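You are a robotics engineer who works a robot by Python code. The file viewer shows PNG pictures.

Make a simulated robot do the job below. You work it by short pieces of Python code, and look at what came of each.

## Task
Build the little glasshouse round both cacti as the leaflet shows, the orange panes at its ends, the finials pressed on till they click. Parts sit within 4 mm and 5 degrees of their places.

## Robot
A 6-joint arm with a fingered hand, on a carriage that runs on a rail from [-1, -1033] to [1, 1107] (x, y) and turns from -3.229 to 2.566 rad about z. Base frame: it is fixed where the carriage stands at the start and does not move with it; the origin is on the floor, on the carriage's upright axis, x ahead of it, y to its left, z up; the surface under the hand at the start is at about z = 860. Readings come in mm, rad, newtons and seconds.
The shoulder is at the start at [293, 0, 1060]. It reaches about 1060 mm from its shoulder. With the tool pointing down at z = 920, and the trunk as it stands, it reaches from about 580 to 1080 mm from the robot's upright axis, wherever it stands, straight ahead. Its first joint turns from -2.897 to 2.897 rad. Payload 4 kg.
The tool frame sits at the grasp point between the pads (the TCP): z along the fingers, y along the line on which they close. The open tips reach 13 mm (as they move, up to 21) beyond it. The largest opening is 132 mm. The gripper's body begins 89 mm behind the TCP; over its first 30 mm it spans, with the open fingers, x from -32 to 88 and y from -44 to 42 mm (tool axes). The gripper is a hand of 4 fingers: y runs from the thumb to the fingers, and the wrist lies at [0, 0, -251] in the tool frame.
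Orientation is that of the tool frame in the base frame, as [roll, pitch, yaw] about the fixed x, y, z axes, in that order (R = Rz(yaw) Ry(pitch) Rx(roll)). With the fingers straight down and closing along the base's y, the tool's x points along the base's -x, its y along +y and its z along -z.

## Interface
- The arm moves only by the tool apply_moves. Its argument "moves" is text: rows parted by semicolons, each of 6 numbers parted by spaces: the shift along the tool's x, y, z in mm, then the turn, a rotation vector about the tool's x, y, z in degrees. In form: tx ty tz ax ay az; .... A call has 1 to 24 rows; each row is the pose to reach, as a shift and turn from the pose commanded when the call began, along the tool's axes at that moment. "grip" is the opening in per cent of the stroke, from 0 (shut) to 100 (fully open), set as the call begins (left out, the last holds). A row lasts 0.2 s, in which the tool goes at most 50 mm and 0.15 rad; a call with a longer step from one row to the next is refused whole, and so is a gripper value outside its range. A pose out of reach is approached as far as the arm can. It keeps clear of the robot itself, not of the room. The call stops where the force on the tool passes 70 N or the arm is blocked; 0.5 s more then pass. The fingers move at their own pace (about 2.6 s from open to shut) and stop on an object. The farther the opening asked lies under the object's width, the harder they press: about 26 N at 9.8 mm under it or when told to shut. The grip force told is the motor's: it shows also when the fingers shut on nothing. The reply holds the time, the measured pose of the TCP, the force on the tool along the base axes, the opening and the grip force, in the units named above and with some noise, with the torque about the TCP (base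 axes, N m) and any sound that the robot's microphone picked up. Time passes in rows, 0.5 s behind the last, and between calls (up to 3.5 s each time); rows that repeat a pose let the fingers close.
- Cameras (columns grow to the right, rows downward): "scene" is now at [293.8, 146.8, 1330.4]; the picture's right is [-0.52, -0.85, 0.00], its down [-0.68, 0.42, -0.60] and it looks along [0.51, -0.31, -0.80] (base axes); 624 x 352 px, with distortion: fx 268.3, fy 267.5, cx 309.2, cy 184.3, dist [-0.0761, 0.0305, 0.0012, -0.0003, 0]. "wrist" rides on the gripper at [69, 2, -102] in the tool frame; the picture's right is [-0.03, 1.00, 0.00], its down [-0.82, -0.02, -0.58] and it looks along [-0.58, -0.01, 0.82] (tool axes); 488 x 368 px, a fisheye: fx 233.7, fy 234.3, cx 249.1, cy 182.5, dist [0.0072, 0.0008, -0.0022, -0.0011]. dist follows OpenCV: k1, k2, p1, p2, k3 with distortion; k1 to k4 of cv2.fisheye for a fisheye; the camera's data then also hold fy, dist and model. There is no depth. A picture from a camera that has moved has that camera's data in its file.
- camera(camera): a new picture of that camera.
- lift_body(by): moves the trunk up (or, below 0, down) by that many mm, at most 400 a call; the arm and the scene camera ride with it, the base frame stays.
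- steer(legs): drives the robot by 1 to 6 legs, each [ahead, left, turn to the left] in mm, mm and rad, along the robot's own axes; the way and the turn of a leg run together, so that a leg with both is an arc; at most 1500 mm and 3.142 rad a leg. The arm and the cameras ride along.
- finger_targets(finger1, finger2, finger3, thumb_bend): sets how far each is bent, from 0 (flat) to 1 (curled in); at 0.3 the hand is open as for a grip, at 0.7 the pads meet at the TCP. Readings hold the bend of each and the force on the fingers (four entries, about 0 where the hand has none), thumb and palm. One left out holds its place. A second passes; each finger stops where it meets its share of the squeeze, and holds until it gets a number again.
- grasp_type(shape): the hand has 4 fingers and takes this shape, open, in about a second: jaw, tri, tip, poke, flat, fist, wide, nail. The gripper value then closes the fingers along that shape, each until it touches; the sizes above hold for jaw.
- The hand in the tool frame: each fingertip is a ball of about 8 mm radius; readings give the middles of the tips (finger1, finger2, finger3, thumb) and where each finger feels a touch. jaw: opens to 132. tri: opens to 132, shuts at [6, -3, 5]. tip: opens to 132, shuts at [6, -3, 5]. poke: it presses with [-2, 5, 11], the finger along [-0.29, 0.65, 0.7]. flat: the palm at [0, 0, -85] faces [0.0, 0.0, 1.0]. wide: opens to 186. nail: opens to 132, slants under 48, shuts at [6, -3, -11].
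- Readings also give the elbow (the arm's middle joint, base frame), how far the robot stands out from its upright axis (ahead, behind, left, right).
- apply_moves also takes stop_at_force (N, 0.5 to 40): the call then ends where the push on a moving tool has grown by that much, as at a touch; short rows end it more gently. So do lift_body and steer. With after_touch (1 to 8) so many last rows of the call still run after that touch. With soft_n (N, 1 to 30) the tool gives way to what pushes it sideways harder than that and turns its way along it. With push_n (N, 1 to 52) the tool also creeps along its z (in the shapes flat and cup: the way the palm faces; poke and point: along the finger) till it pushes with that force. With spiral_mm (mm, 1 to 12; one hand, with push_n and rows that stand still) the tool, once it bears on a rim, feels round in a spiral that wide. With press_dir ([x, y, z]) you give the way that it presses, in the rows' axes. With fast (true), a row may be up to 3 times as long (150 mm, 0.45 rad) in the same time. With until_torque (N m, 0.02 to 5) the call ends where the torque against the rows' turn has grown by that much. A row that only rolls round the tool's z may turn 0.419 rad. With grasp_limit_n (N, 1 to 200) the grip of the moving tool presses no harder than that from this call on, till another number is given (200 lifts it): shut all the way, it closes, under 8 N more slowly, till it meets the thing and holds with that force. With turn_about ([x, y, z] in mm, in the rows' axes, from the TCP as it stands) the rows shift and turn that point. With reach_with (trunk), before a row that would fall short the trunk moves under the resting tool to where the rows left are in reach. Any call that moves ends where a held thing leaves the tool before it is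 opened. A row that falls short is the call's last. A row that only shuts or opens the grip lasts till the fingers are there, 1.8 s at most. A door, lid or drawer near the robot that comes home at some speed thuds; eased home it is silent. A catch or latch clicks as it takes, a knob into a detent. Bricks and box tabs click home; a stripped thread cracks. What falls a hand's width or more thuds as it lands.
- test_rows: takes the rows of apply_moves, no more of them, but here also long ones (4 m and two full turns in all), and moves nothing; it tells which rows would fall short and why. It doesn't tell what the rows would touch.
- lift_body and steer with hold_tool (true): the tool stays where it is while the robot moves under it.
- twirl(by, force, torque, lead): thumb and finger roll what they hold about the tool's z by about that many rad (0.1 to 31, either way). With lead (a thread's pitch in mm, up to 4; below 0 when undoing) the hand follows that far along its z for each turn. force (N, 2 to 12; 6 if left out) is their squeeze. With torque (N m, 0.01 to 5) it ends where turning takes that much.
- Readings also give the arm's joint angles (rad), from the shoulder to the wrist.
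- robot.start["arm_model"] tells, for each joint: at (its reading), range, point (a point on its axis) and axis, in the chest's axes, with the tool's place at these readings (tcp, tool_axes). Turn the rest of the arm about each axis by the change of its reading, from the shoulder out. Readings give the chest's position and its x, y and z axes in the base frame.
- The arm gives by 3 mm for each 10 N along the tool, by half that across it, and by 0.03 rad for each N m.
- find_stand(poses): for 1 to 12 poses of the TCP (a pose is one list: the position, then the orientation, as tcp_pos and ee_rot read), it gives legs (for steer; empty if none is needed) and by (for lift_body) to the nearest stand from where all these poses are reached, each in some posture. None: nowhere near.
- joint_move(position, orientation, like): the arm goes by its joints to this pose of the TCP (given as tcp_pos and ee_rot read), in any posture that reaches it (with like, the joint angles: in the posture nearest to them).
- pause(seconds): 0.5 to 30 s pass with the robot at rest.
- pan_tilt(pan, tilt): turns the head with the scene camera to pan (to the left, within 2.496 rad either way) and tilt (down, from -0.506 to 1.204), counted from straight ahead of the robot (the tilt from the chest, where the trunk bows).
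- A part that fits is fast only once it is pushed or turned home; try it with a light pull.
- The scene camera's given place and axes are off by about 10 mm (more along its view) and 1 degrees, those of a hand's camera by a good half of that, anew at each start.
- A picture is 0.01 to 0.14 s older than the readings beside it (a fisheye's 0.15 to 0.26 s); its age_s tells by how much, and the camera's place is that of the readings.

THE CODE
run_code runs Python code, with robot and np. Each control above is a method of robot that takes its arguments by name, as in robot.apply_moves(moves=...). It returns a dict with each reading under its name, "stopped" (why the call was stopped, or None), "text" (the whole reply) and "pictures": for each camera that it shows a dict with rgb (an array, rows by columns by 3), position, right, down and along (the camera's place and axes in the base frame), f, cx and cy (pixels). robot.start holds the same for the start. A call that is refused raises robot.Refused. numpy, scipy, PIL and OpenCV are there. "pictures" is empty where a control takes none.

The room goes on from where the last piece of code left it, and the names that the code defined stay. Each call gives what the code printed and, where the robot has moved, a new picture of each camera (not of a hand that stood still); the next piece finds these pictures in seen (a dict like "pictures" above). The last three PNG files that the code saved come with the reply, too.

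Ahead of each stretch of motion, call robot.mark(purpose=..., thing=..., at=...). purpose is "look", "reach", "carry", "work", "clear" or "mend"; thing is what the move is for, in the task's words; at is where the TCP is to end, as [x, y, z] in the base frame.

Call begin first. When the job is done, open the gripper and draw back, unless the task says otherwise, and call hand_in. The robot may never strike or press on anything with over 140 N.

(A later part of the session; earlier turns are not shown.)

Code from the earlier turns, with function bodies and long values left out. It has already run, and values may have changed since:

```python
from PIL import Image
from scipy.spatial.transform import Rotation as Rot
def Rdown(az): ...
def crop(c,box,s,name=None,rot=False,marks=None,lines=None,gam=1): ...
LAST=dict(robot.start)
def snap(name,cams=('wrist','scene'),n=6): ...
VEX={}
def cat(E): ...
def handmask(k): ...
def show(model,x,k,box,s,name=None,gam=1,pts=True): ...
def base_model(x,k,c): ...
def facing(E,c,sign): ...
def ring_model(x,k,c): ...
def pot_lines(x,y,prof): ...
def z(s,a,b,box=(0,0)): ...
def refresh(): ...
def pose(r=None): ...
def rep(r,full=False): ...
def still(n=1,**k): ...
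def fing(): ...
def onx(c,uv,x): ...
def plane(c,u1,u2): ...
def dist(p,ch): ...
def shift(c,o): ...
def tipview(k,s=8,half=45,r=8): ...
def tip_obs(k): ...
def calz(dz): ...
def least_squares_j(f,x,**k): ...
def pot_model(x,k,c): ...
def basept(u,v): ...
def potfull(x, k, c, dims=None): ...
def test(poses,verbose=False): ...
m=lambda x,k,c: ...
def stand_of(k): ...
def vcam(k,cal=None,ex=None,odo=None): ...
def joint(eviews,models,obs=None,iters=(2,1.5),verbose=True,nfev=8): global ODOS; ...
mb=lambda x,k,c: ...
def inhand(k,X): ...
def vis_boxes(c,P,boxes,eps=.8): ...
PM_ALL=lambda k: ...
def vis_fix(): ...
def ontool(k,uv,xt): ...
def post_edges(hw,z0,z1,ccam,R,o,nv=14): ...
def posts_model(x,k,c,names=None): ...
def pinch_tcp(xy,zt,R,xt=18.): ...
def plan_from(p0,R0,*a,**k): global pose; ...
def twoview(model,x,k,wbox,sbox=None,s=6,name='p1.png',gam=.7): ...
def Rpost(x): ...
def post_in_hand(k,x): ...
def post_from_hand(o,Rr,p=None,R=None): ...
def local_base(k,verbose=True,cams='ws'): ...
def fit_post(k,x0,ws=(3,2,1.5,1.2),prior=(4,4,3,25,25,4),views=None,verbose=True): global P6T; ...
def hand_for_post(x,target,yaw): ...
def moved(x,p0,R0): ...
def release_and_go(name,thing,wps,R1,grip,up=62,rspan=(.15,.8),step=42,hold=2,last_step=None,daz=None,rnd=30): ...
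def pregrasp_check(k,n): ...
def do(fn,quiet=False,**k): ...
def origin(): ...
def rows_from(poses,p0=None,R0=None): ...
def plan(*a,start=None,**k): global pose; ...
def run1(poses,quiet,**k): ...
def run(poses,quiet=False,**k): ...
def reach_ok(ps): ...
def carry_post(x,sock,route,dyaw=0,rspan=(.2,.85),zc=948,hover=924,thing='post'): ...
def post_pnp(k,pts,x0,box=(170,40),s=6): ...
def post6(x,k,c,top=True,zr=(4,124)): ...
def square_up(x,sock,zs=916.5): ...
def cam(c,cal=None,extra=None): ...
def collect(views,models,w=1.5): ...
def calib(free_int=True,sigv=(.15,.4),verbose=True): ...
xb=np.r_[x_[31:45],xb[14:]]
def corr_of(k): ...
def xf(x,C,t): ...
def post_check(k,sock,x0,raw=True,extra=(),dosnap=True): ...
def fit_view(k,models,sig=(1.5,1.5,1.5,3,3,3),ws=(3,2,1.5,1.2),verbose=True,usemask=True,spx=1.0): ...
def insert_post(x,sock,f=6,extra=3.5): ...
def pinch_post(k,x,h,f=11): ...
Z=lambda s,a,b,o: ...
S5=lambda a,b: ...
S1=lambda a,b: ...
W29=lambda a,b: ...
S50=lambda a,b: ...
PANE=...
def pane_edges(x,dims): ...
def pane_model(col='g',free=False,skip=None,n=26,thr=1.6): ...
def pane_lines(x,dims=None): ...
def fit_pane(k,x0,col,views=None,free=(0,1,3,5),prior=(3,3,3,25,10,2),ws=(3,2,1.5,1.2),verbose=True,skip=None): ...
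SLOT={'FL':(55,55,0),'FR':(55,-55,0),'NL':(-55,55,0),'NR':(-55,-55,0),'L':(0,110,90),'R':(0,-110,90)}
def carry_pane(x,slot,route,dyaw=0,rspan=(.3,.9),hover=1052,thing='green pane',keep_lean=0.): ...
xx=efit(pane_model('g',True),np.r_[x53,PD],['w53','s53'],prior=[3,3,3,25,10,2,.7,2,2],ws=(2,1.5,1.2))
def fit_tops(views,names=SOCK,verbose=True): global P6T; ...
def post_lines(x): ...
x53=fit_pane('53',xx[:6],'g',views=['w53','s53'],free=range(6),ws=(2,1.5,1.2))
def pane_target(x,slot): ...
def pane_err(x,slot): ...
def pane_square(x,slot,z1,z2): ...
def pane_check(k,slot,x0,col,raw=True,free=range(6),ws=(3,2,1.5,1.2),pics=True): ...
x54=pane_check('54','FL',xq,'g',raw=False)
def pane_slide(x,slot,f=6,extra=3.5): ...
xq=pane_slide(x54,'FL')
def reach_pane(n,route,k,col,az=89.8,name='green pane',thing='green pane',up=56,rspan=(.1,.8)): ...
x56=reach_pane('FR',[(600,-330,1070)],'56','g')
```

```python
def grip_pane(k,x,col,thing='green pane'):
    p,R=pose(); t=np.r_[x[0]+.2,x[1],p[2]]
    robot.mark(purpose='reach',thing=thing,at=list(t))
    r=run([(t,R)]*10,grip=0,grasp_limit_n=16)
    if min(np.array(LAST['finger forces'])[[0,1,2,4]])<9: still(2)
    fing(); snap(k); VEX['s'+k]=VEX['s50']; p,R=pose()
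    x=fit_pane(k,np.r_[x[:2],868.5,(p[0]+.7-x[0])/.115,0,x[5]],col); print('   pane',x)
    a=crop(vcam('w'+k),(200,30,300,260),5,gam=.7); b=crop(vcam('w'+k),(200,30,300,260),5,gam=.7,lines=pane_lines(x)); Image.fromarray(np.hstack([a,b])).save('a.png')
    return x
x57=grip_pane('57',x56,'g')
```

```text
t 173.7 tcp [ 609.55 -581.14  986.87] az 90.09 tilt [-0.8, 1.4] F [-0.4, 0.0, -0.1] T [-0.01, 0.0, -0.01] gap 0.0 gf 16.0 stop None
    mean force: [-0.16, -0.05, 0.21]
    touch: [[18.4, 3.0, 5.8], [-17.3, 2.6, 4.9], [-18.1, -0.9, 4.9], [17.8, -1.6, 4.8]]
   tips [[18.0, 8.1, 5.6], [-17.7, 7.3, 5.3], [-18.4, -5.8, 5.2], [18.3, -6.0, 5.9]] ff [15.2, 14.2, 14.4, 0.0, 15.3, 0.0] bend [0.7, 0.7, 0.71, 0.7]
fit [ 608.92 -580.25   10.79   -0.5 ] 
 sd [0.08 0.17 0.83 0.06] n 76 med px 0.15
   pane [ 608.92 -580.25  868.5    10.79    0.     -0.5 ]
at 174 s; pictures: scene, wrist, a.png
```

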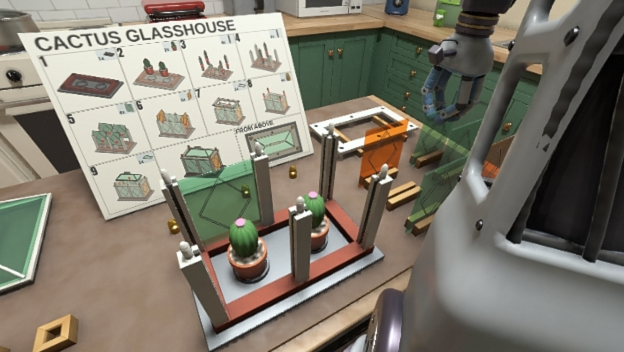

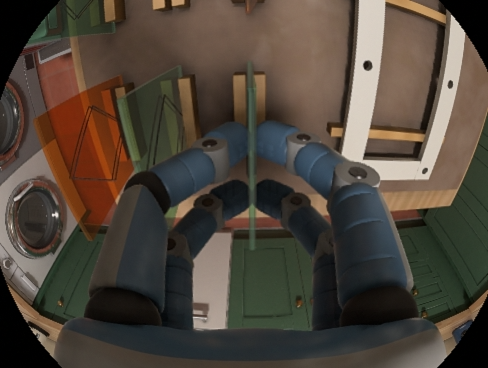

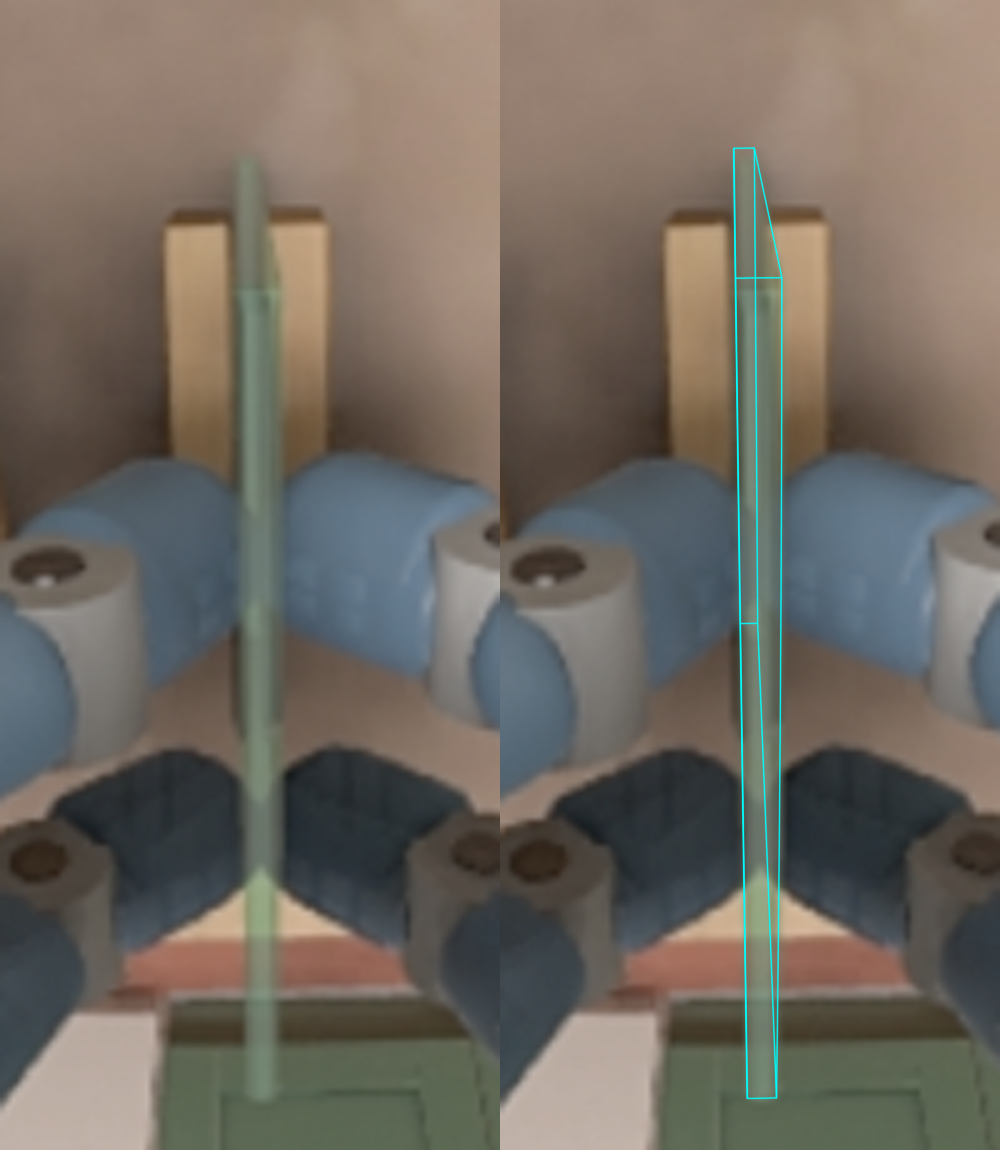

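```python
x57[1]-=.8
xp=carry_pane(x57,'FR',[(609,-578,1004),(604,-470,1056),(599,-330,1058)])
print(xp)
x58=pane_check('58','FR',xp,'g',ws=(4,3,2,1.5,1.2))
```

```text
rows 19
t 177.6 tcp [ 595.99 -240.04 1171.5 ] az 90.45 tilt [7.1, 2.2] F [0.4, -0.2, -1.3] T [0.03, 0.01, -0.04] gap 0.0 gf 15.9 stop None
    mean force: [-0.56, 0.5, -0.65]
    touch: [[18.2, 3.1, 5.4], [-18.1, 3.4, 4.3], [-17.7, -1.3, 5.1], [18.8, -1.0, 4.9]]
   tips [[18.0, 8.1, 5.6], [-17.7, 7.3, 5.3], [-18.4, -5.8, 5.2], [18.3, -6.0, 5.9]] ff [14.9, 14.1, 14.2, 0.0, 15.0, 0.1] bend [0.7, 0.7, 0.71, 0.7]
[ 596.29 -239.86 1053.13    2.9    -0.72   -0.13]
   view w58 dpos [-0.37 -0.15  0.09] drot [-0.37  0.31 -0.76] n 117 med 0.16
fit [ 595.97 -239.09 1054.19    1.05   -0.97    0.21] 
 sd [0.1  0.14 0.13 1.21 1.73 0.06] n 137 med px 0.16
   pane [ 595.97 -239.09 1054.19    1.05   -0.97    0.21] err [-0.67  1.75] yaw err 0.42
at 178 s; pictures: scene, wrist, a.png, b.png
```

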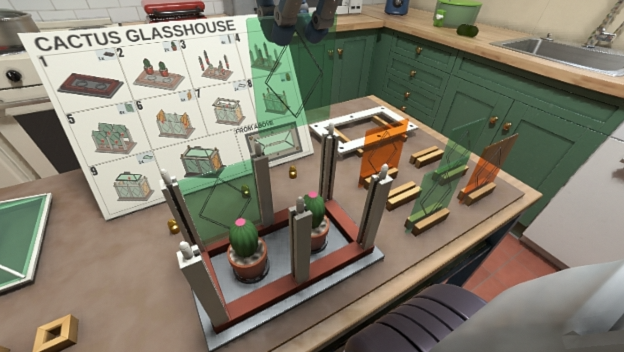

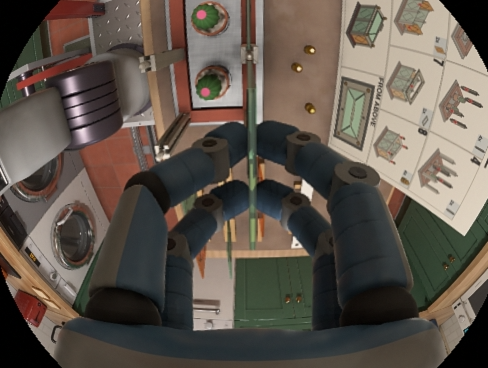

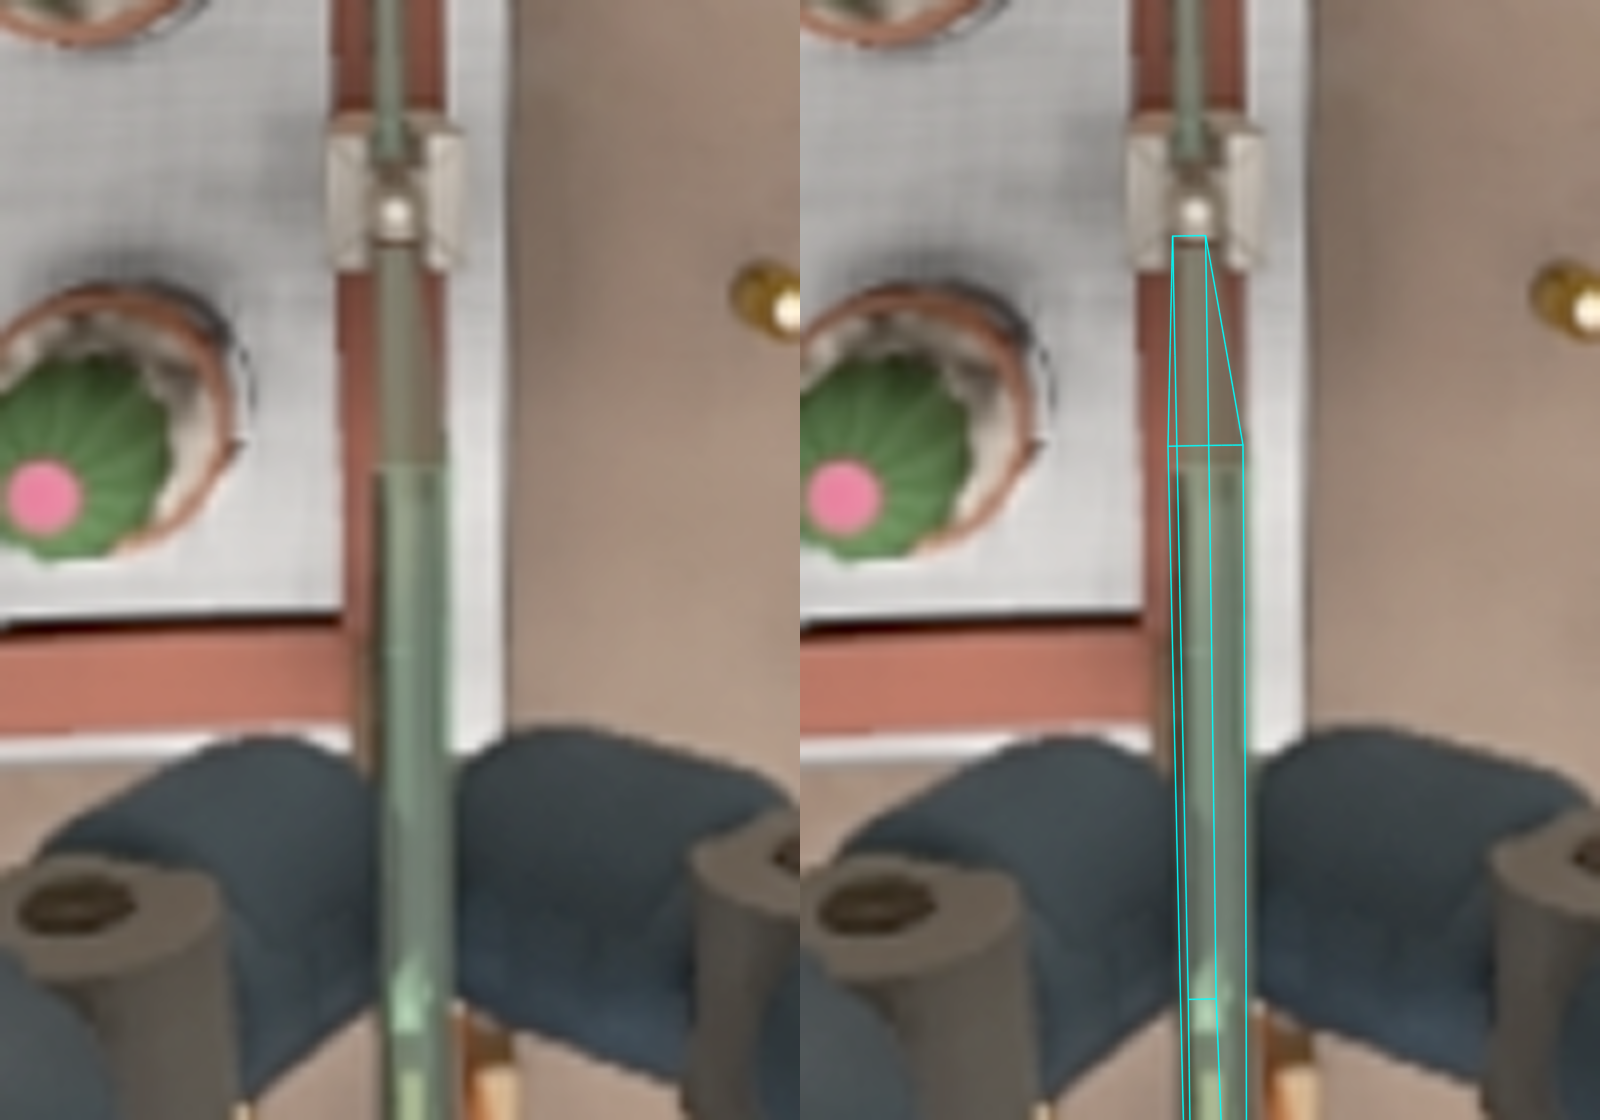

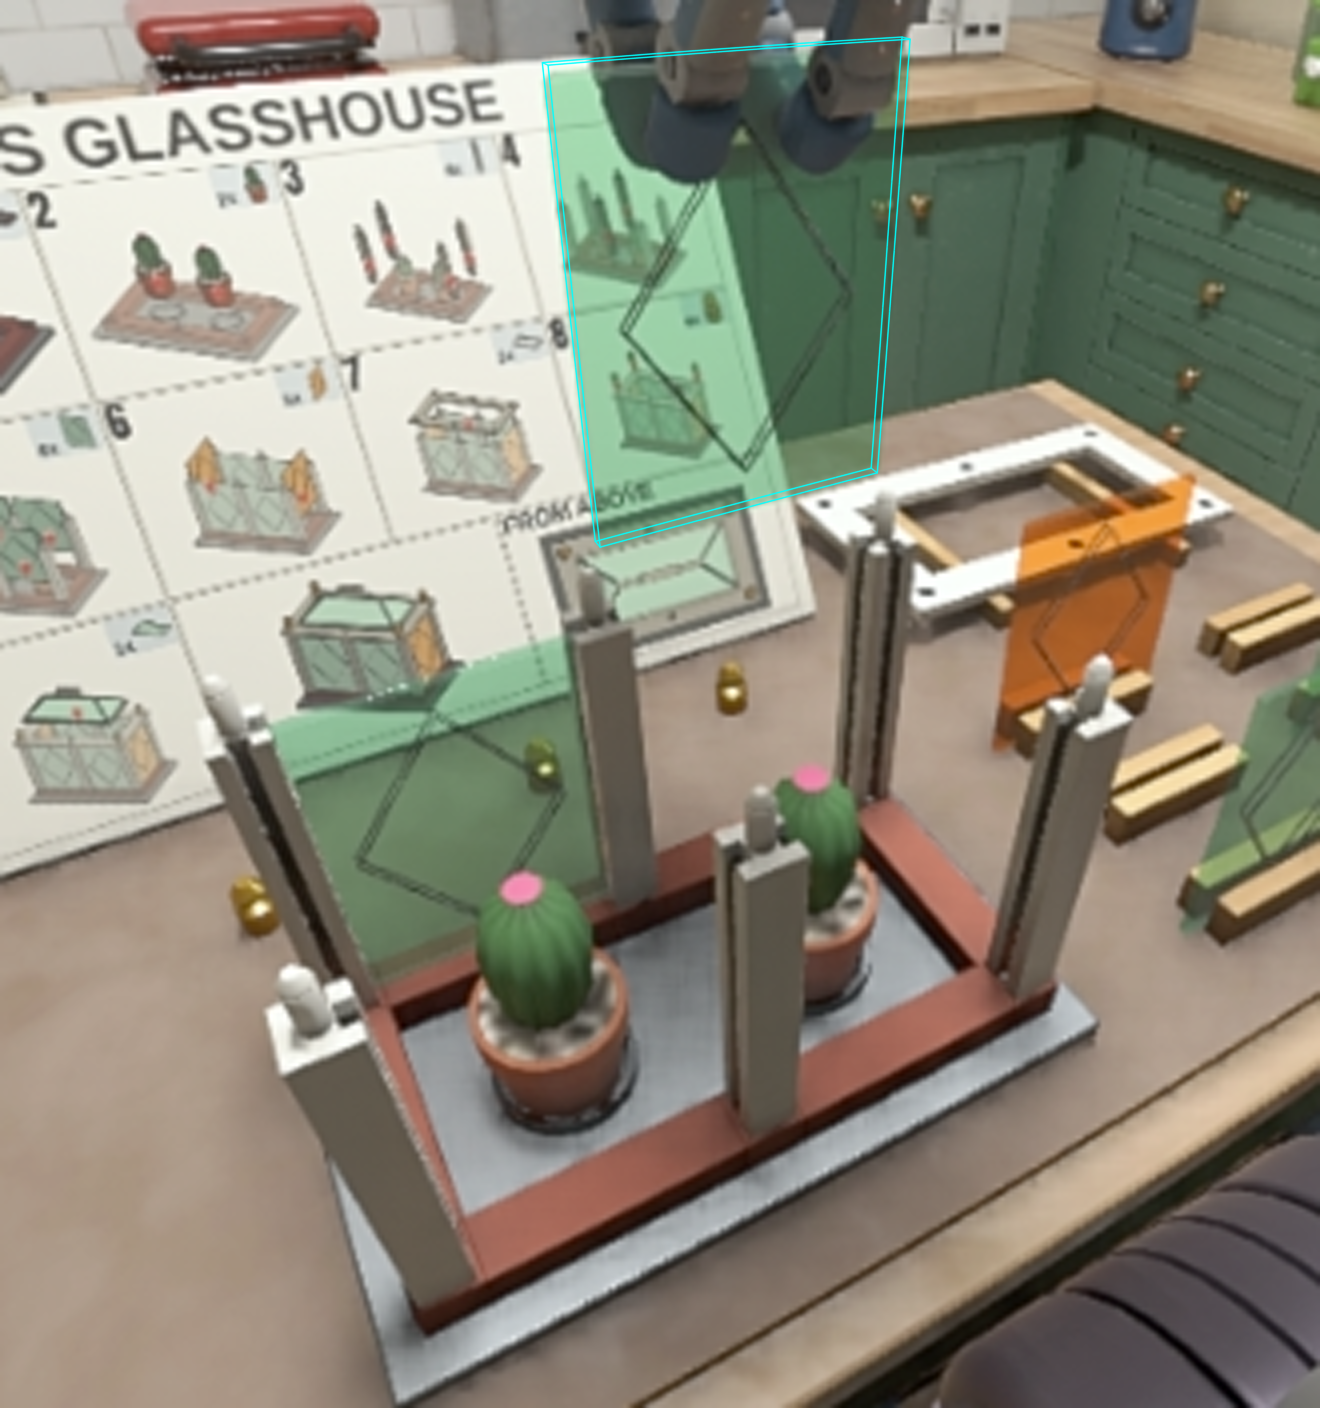

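```python
def pane_in(x,slot,f=6,extra=3.5):
    s,yaw=pane_target(x,slot); p0,R0=pose(); z1=min(x[2]-2,1050); p1,R1=hand_for_post(x,[s[0],s[1],z1],yaw); print('   shift',p1-p0)
    robot.mark(purpose='work',thing='pane into its grooves',at=list(p1-[0,0,z1-xb[8]]))
    D=z1-xb[8]; zs=np.r_[0,3,7,11.5,16,21,26,31,np.linspace(40,D-9,12),D-4.5,D-.5,D+extra]
    run([(p1-[0,0,q],R1) for q in zs],stop_at_force=f)
    print('   went down %.1f of %.1f'%(p0[2]-pose()[0][2],x[2]-xb[8])); return moved(x,p0,R0)
xq=pane_in(x58+[.4,-.5,0,0,0,-.1],'FR'); fing(); print(xq)
snap('59'); VEX['s59']=VEX['s50']
crop(vcam('w59'),(190,30,310,320),5,'a.png',gam=.7); crop(vcam('s59'),(140,100,440,352),5,'b.png',gam=.8)
```

```text
shift [ 0.15 -1.13 -4.19]
t 184.9 tcp [ 595.33 -241.22 1014.21] az 89.99 tilt [13.8, 0.3] F [-0.8, 0.7, 0.5] T [0.09, 0.02, 0.02] gap 0.0 gf 15.6 stop stopped in row 23: the force on the tool changed by as much as was asked; the commanded pose now lies on the row's line, as far along as the tool got
    touch: [[17.6, 3.2, 4.5], [-18.3, 3.0, 4.1], [-18.2, -0.2, 5.6], [19.0, -1.4, 5.4]]
    stopped in row 23: the force on the tool changed by as much as was asked; the commanded pose now lies on the row's line, as far along as the tool got
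   went down 157.3 of 158.4
   tips [[18.0, 8.1, 5.6], [-17.7, 7.3, 5.3], [-18.4, -5.8, 5.2], [18.3, -6.0, 5.9]] ff [15.3, 15.8, 15.7, 0.1, 15.6, 0.1] bend [0.7, 0.7, 0.71, 0.7]
[ 596.51 -240.99  896.9    -5.69    0.81   -0.35]
at 185 s; pictures: scene, wrist, a.png, b.png
```

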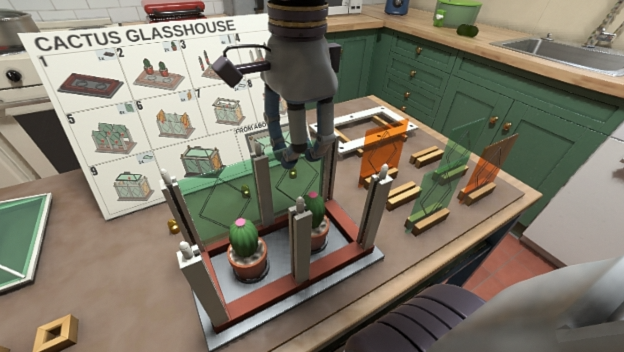

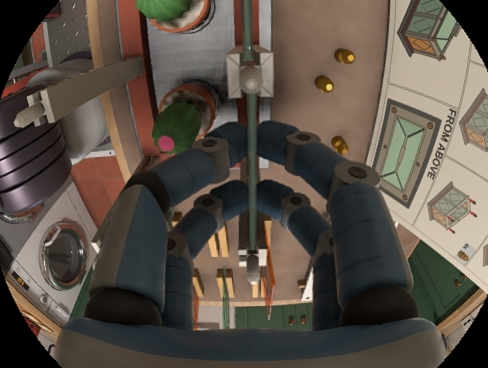

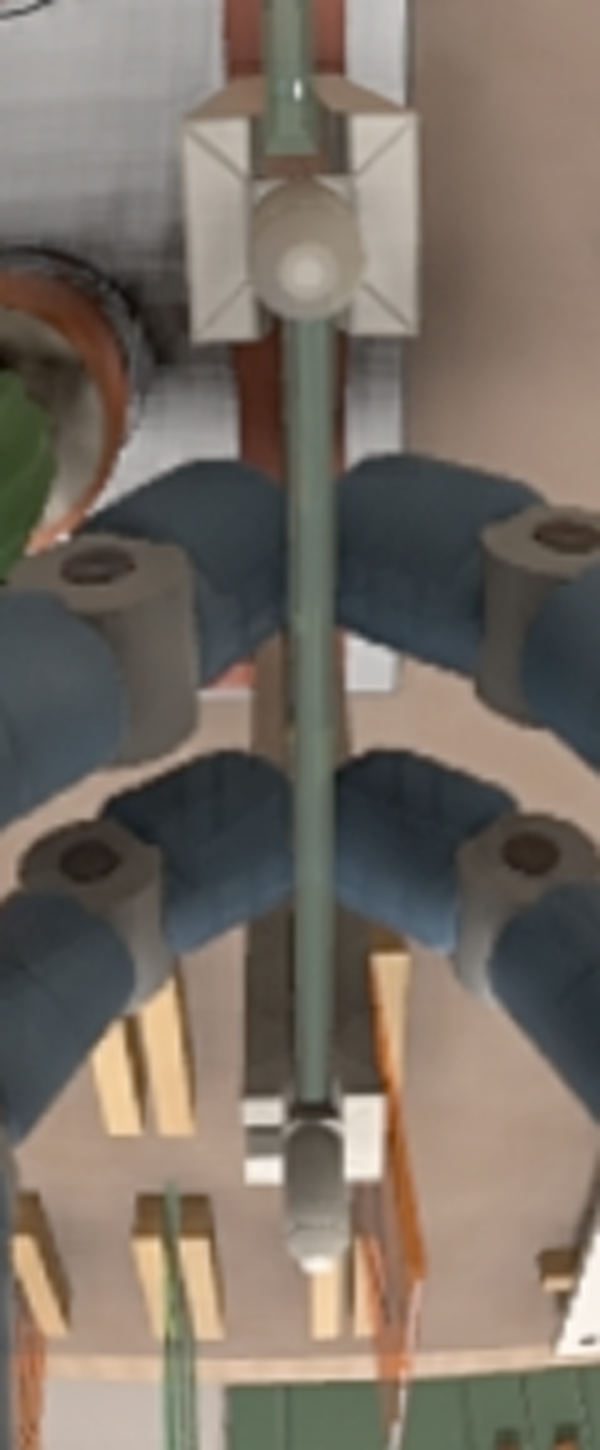

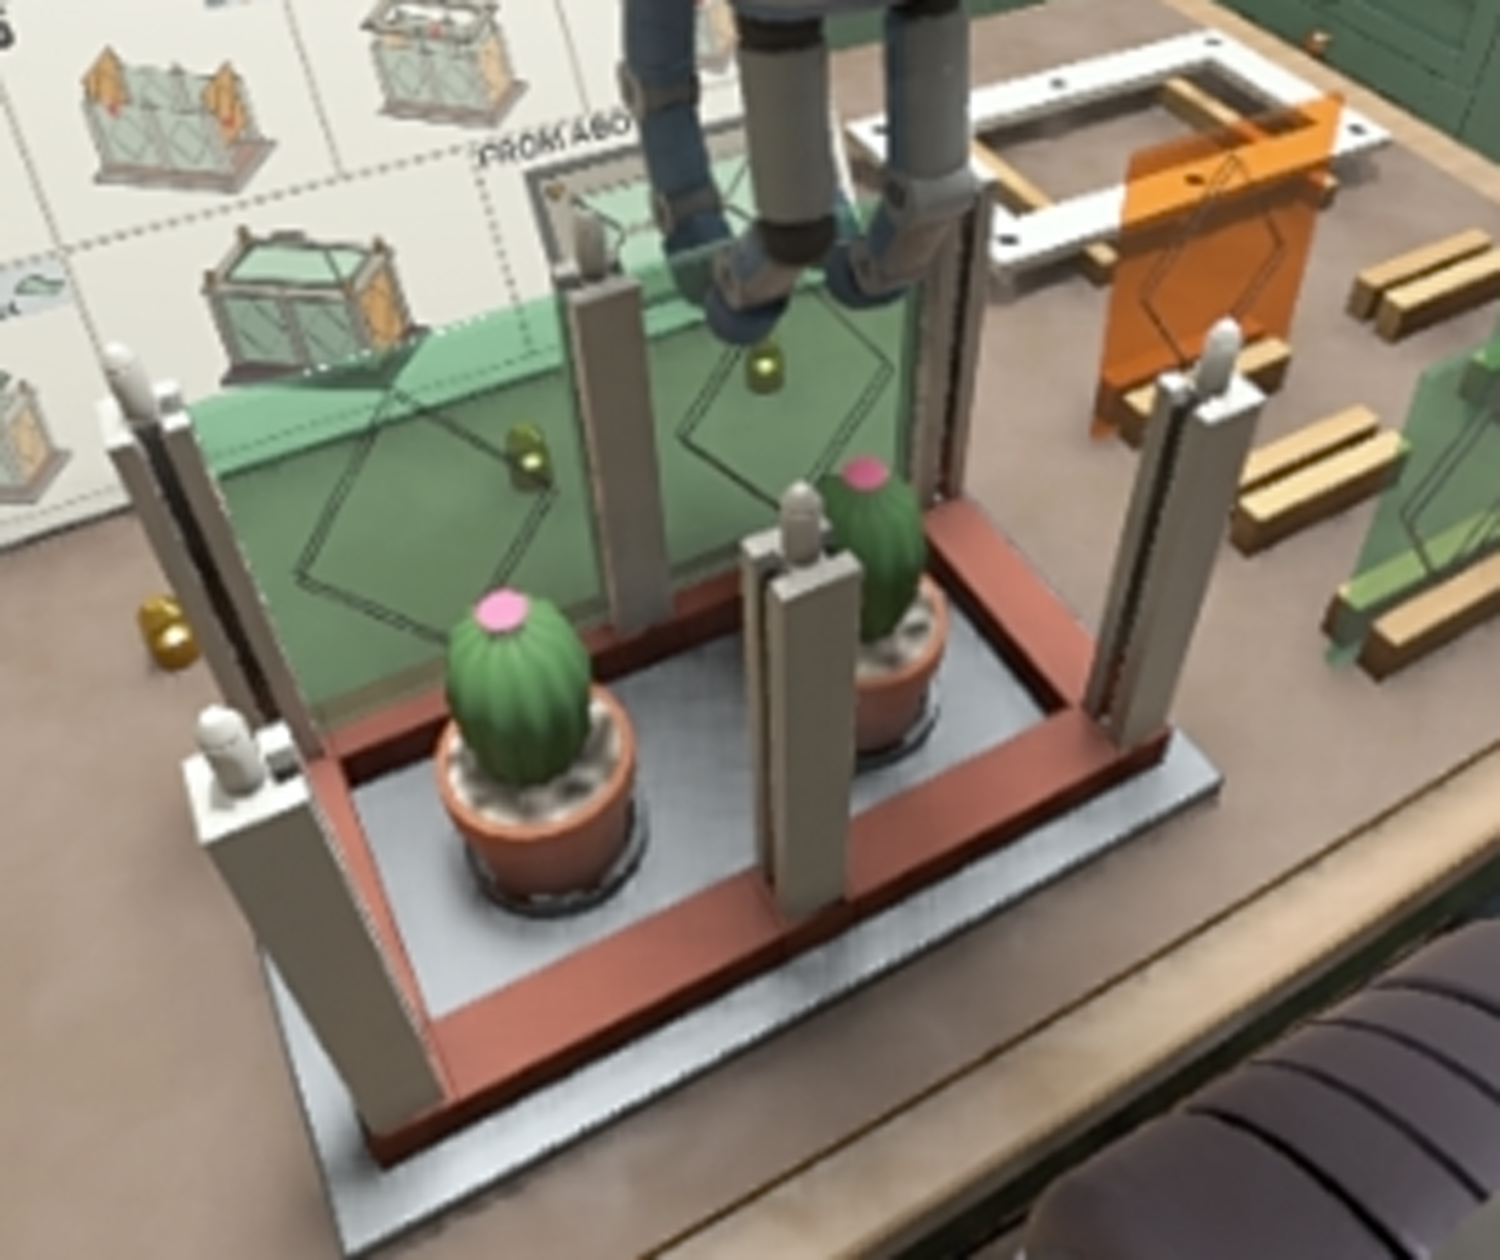

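```python
PANE.update({'NL':[480.8,-435.5],'FL':[610.,-435.8],'NR':[479.8,-580.3],'MR':[544.5,-580.5]})
x60=reach_pane('NL',[(540,-345,1070)],'60','g')
```

```text
would fall short: row 6, 7, 8, 9, 10 (row 6: the arm would meet the robot's body; short by 31.0 mm and 0.0 rad; the last pose is in reach with the trunk moved by 50.0 mm; with reach_with the robot looks for a place from which the rows are in reach)
fit [ 480.1  -437.34   43.97    0.36] 
 sd [0.39 1.06 7.22 0.35] n 23 med px 0.05
   pane [ 480.1  -437.34  867.5    43.97    0.      0.36] hand [ 597.42 -243.99 1068.62]
at 188 s; pictures: scene, wrist, a.png
```

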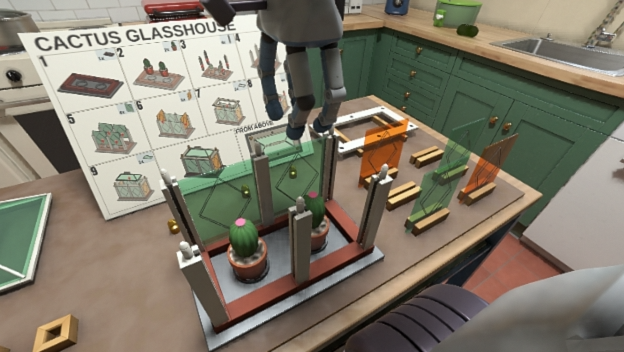

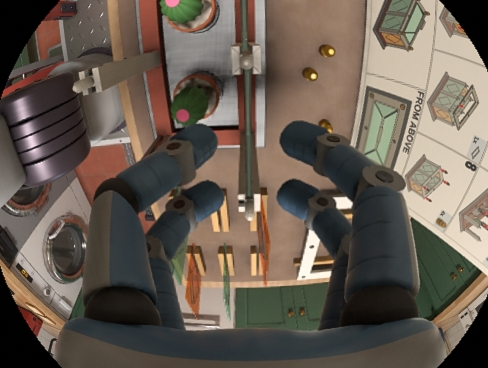

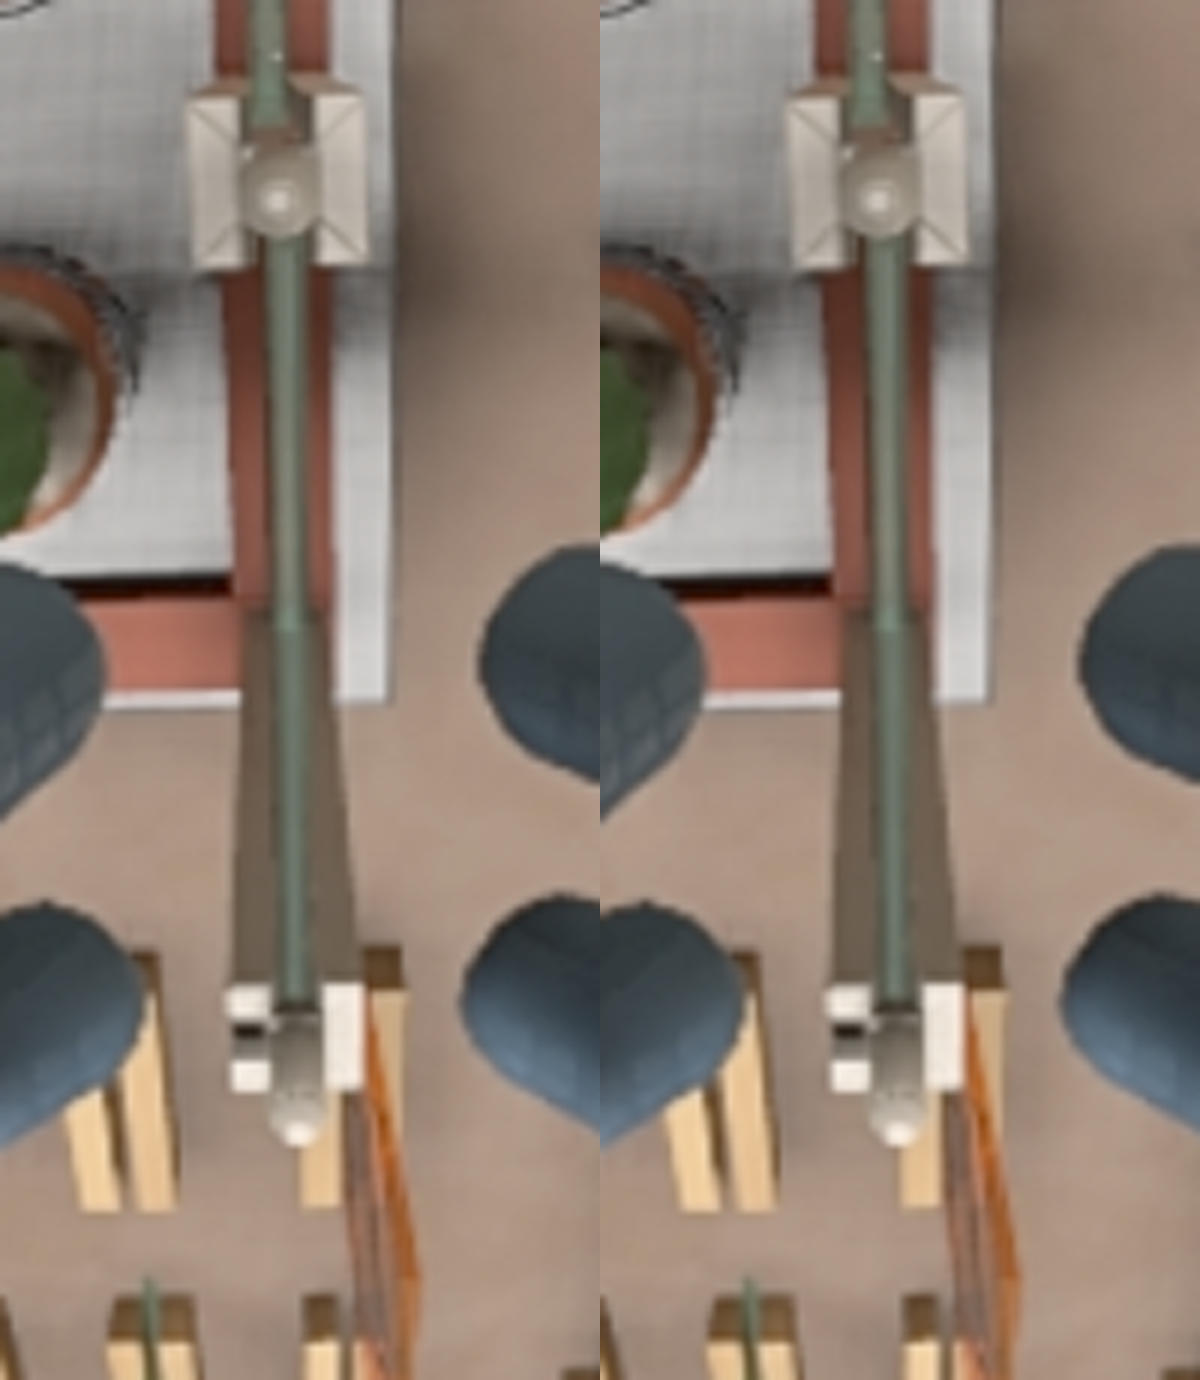

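```python
for n in ('NL','NR','MR','FL'):
    for az in (89.8,-90.2):
        for zz in (986,1040,1100,1175):
            R=Rdown(az); ps=[(np.r_[PANE[n],zz],R)] if az>0 else [(np.r_[597,-300,1100],Rdown(0)),(np.r_[PANE[n],zz],R)]
            print(n,az,zz,test(ps)[:230])
```

```text
NL 89.8 986 would fall short: row 1 (row 1: the arm would meet the robot's body; short by 38.0 mm and 0.0 rad; the last pose is in reach with the trunk moved by 50.0 mm; with reach_with the robot looks for a place from which the rows are in r
NL 89.8 1040 would fall short: row 1 (row 1: the arm would meet the robot's body; short by 41.0 mm and 0.0 rad; the last pose is in reach with the trunk moved by 100.0 mm; with reach_with the robot looks for a place from which the rows are in 
NL 89.8 1100 would fall short: row 1 (row 1: the arm would meet the robot's body; short by 41.0 mm and 0.0 rad; the last pose is in reach with the trunk moved by 100.0 mm; with reach_with the robot looks for a place from which the rows are in 
NL 89.8 1175 would fall short: row 1 (row 1: the arm would meet the robot's body; short by 43.0 mm and 0.0 rad; the last pose is in reach with the trunk moved by -100.0 mm; with reach_with the robot looks for a place from which the rows are in
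NL -90.2 986 would fall short: row 2 (row 2: joint 6 at its end (1 is at the shoulder); short by 40.0 mm and 0.89 rad; the last pose is in reach with the trunk moved by 50.0 mm; with reach_with the robot looks for a place from which the rows a
NL -90.2 1040 would fall short: row 2 (row 2: the arm would meet the robot's body; short by 39.0 mm and 0.96 rad; the last pose is in reach with the trunk moved by 100.0 mm; with reach_with the robot looks for a place from which the rows are in
NL -90.2 1100 would fall short: row 2 (row 2: the arm would meet the robot's body; short by 38.0 mm and 0.995 rad; the last pose is in reach with the trunk moved by 100.0 mm; with reach_with the robot looks for a place from which the rows are i
NL -90.2 1175 would fall short: row 2 (row 2: joint 6 at its end (1 is at the shoulder); short by 37.0 mm and 0.89 rad; the last pose is in reach with the trunk moved by -100.0 mm; with reach_with the robot looks for a place from which the rows
NR 89.8 986 every row is in reach
NR 89.8 1040 every row is in reach
NR 89.8 1100 every row is in reach
NR 89.8 1175 every row is in reach
NR -90.2 986 would fall short: row 2 (row 2: joint 6 at its end (1 is at the shoulder); short by 76.0 mm and 1.1 rad; another posture of the arm reaches the last pose; with reach_with the robot looks for a place from which the rows are in reac
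NR -90.2 1040 would fall short: row 2 (row 2: joint 6 at its end (1 is at the shoulder); short by 73.0 mm and 1.1 rad; another posture of the arm reaches the last pose; with reach_with the robot looks for a place from which the rows are in reac
NR -90.2 1100 would fall short: row 2 (row 2: joint 6 at its end (1 is at the shoulder); short by 72.0 mm and 1.1 rad; another posture of the arm reaches the last pose; with reach_with the robot looks for a place from which the rows are in reac
NR -90.2 1175 would fall short: row 2 (row 2: joint 6 at its end (1 is at the shoulder); short by 74.0 mm and 1.1 rad; another posture of the arm reaches the last pose; with reach_with the robot looks for a place from which the rows are in reac
MR 89.8 986 every row is in reach
MR 89.8 1040 every row is in reach
MR 89.8 1100 every row is in reach
MR 89.8 1175 every row is in reach
MR -90.2 986 would fall short: row 2 (row 2: joint 6 at its end (1 is at the shoulder); short by 66.0 mm and 1.012 rad; another posture of the arm reaches the last pose; with reach_with the robot looks for a place from which the rows are in re
MR -90.2 1040 would fall short: row 2 (row 2: joint 6 at its end (1 is at the shoulder); short by 63.0 mm and 1.012 rad; another posture of the arm reaches the last pose; with reach_with the robot looks for a place from which the rows are in re
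MR -90.2 1100 would fall short: row 2 (row 2: joint 6 at its end (1 is at the shoulder); short by 62.0 mm and 1.012 rad; another posture of the arm reaches the last pose; with reach_with the robot looks for a place from which the rows are in re
MR -90.2 1175 would fall short: row 2 (row 2: joint 6 at its end (1 is at the shoulder); short by 64.0 mm and 1.012 rad; another posture of the arm reaches the last pose; with reach_with the robot looks for a place from which the rows are in re
FL 89.8 986 every row is in reach
FL 89.8 1040 every row is in reach
FL 89.8 1100 every row is in reach
FL 89.8 1175 every row is in reach
FL -90.2 986 would fall short: row 2 (row 2: joint 6 at its end (1 is at the shoulder); short by 26.0 mm and 0.698 rad; another posture of the arm reaches the last pose; with reach_with the robot looks for a place from which the rows are in re
FL -90.2 1040 would fall short: row 2 (row 2: joint 6 at its end (1 is at the shoulder); short by 22.0 mm and 0.698 rad; another posture of the arm reaches the last pose; with reach_with the robot looks for a place from which the rows are in re
FL -90.2 1100 would fall short: row 2 (row 2: joint 6 at its end (1 is at the shoulder); short by 20.0 mm and 0.698 rad; another posture of the arm reaches the last pose; with reach_with the robot looks for a place from which the rows are in re
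FL -90.2 1175 would fall short: row 2 (row 2: joint 6 at its end (1 is at the shoulder); short by 23.0 mm and 0.698 rad; another posture of the arm reaches the last pose; with reach_with the robot looks for a place from which the rows are in re
at 188 s; pictures: scene, wrist
```

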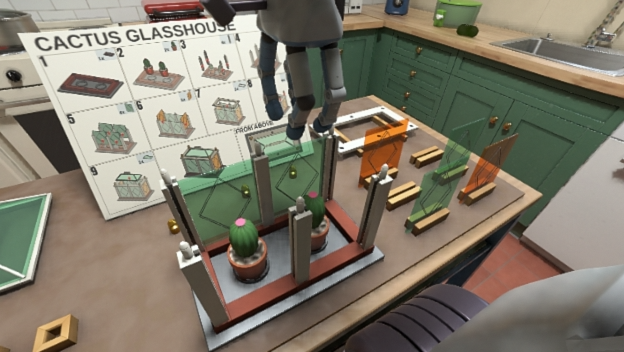

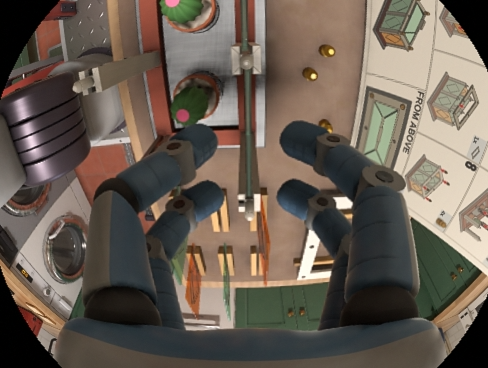

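```python
import re
def bad_rows(ps):
    t=test(ps)
    if t.startswith('every'): return []
    return [int(q) for q in re.findall(r'\d+',t.split('(')[0])]
R=Rdown(89.8); ys=np.arange(-100,-620,-25)
print('     ',' '.join('%4d'%y for y in ys))
for zz in (1014,1172):
    for xq in (480,500,520,540,560):
        b=bad_rows([(np.array([xq,y,zz],float),R) for y in ys]); print(xq,zz,''.join('    X' if i+1 in b else '    .' for i in range(len(ys))))
for a in (4,6,8,10,12):
    Rt=Rot.from_rotvec([np.radians(a),0,0]).as_matrix()@R
    print(a,(Rt@[0,0,-251]).round(),[test([(np.r_[540,-480,1070],Rt),(np.r_[PANE['NL'],zz],Rt)])[:90] for zz in (986,1100)])
```

```text
-100 -125 -150 -175 -200 -225 -250 -275 -300 -325 -350 -375 -400 -425 -450 -475 -500 -525 -550 -575 -600
480 1014     .    .    .    .    .    .    .    .    .    .    .    .    X    X    X    X    X    X    X    X    X
500 1014     .    .    .    .    .    .    .    .    .    .    .    .    .    X    X    X    X    X    X    X    X
520 1014     .    .    .    .    .    .    .    .    .    .    .    .    .    .    .    .    .    .    .    .    .
540 1014     .    .    .    .    .    .    .    .    .    .    .    .    .    .    .    .    .    .    .    .    .
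560 1014     .    .    .    .    .    .    .    .    .    .    .    .    .    .    .    .    .    .    .    .    .
480 1172     .    .    .    .    .    .    .    .    .    .    .    .    X    X    X    X    X    X    X    X    X
500 1172     .    .    .    .    .    .    .    .    .    .    .    .    .    X    X    X    X    X    X    X    X
520 1172     .    .    .    .    .    .    .    .    .    .    .    .    .    .    .    .    .    .    .    .    .
540 1172     .    .    .    .    .    .    .    .    .    .    .    .    .    .    .    .    .    .    .    .    .
560 1172     .    .    .    .    .    .    .    .    .    .    .    .    .    .    .    .    .    .    .    .    .
4 [  0. -18. 250.] ["would fall short: row 2 (row 2: the arm would meet the robot's body; short by 14.0 mm and ", "would fall short: row 2 (row 2: the arm would meet the robot's body; short by 26.0 mm and "]
6 [  0. -26. 250.] ['every row is in reach', "would fall short: row 2 (row 2: the arm would meet the robot's body; short by 22.0 mm and "]
8 [  0. -35. 249.] ['every row is in reach', "would fall short: row 2 (row 2: the arm would meet the robot's body; short by 16.0 mm and "]
10 [  0. -44. 247.] ['every row is in reach', "would fall short: row 2 (row 2: the arm would meet the robot's body; short by 10.0 mm and "]
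12 [  0. -52. 246.] ['every row is in reach', "would fall short: row 2 (row 2: the arm would meet the robot's body; short by 4.0 mm and 0"]
at 188 s; pictures: scene, wrist
```

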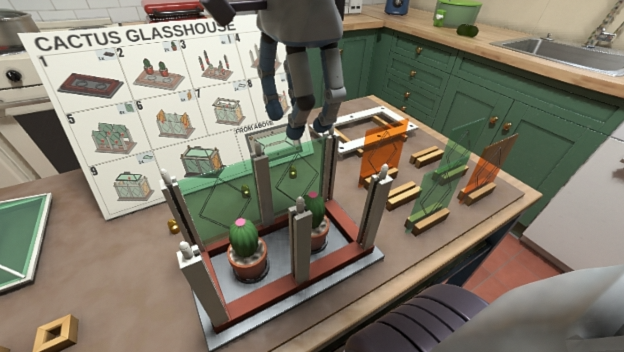

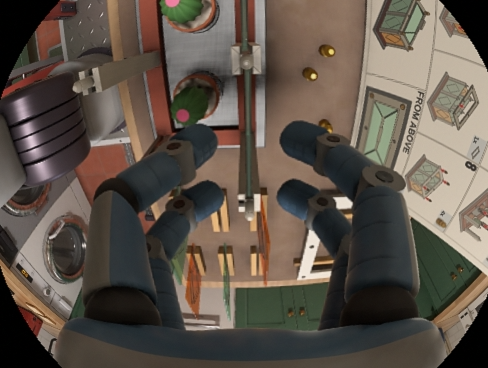

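```python
def Rlean(a,az=89.8): return Rot.from_rotvec([np.radians(a),0,0]).as_matrix()@Rdown(az)
for a in (9,10,11,12):
    Rt=Rlean(a); t=np.r_[PANE['NL'],985.]
    ps=plan([np.array([545,-390,1066.]),np.r_[505,t[1],1045],np.r_[t[:2],1026],t],Rt,step=42,astep=.145,rnd=12,rspan=(0,.6),hold=2)
    out=[(t+q,Rt) for q in np.array([(0,0,14),(0,0,30),(20,0,50),(40,10,90),(45,40,150),(40,80,188),(20,180,190),(6,300,188),(6,304,28)],float)]
    print(a,len(ps),test(ps+out)[:150], '| margin',[test(ps[:-5]+[(np.r_[t[0]-m,t[1],1030],Rt)])[:5] for m in (3,6,10,15)])
```

```text
9 10 every row is in reach | margin ['would', 'would', 'would', 'would']
10 10 every row is in reach | margin ['would', 'would', 'would', 'would']
11 10 every row is in reach | margin ['every', 'would', 'would', 'would']
12 10 every row is in reach | margin ['every', 'every', 'every', 'would']
at 188 s; pictures: scene, wrist
```

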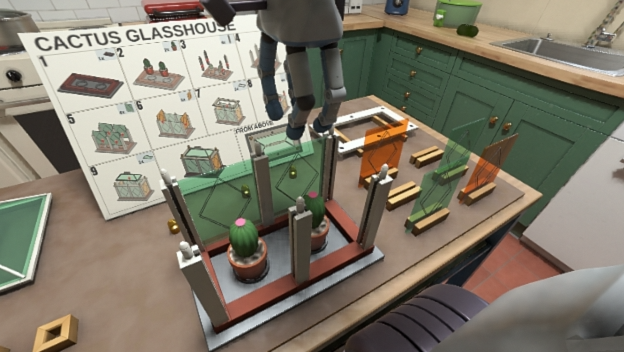

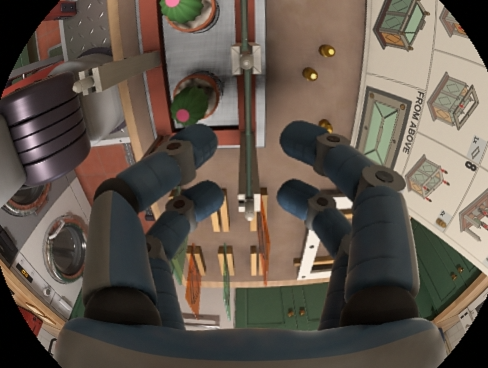

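```python
Rt=Rlean(12); t=np.r_[PANE['NL'],983.5]
robot.mark(purpose='reach',thing='green pane',at=list(t))
ps=plan([np.array([548,-385,1070.]),np.r_[503,t[1],1045],np.r_[t[:2],1026],t],Rt,step=40,astep=.145,rnd=12,rspan=(0.1,.65),hold=2)
if reach_ok(ps):
    run(ps); k='61'; snap(k); VEX['s'+k]=VEX['s50']
    x61=fit_pane(k,np.r_[480.2,-435.5,867.5,42,0,-.3],'g',ws=(4,3,2,1.5,1.2)); print(x61)
    def wpair(k,x,box=(200,60,300,320),s=5):
        a=crop(vcam('w'+k),box,s,gam=.7); b=crop(vcam('w'+k),box,s,gam=.7,lines=pane_lines(x)); Image.fromarray(np.hstack([a,b])).save('a.png')
    wpair(k,x61,(200,0,300,300))
```

```text
t 189.9 tcp [ 482.49 -437.18  984.27] az 89.79 tilt [-2.4, 205.7] F [-0.3, 0.6, 0.2] T [-0.02, -0.02, 0.01] gap 32.5 gf 0.1 stop None
    mean force: [-0.06, -0.64, -0.78]
fit [ 477.57 -435.52   56.57   -0.39] 
 sd [0.15 0.06 1.2  0.07] n 79 med px 0.14
[ 477.57 -435.52  867.5    56.57    0.     -0.39]
at 190 s; pictures: scene, wrist, a.png
```

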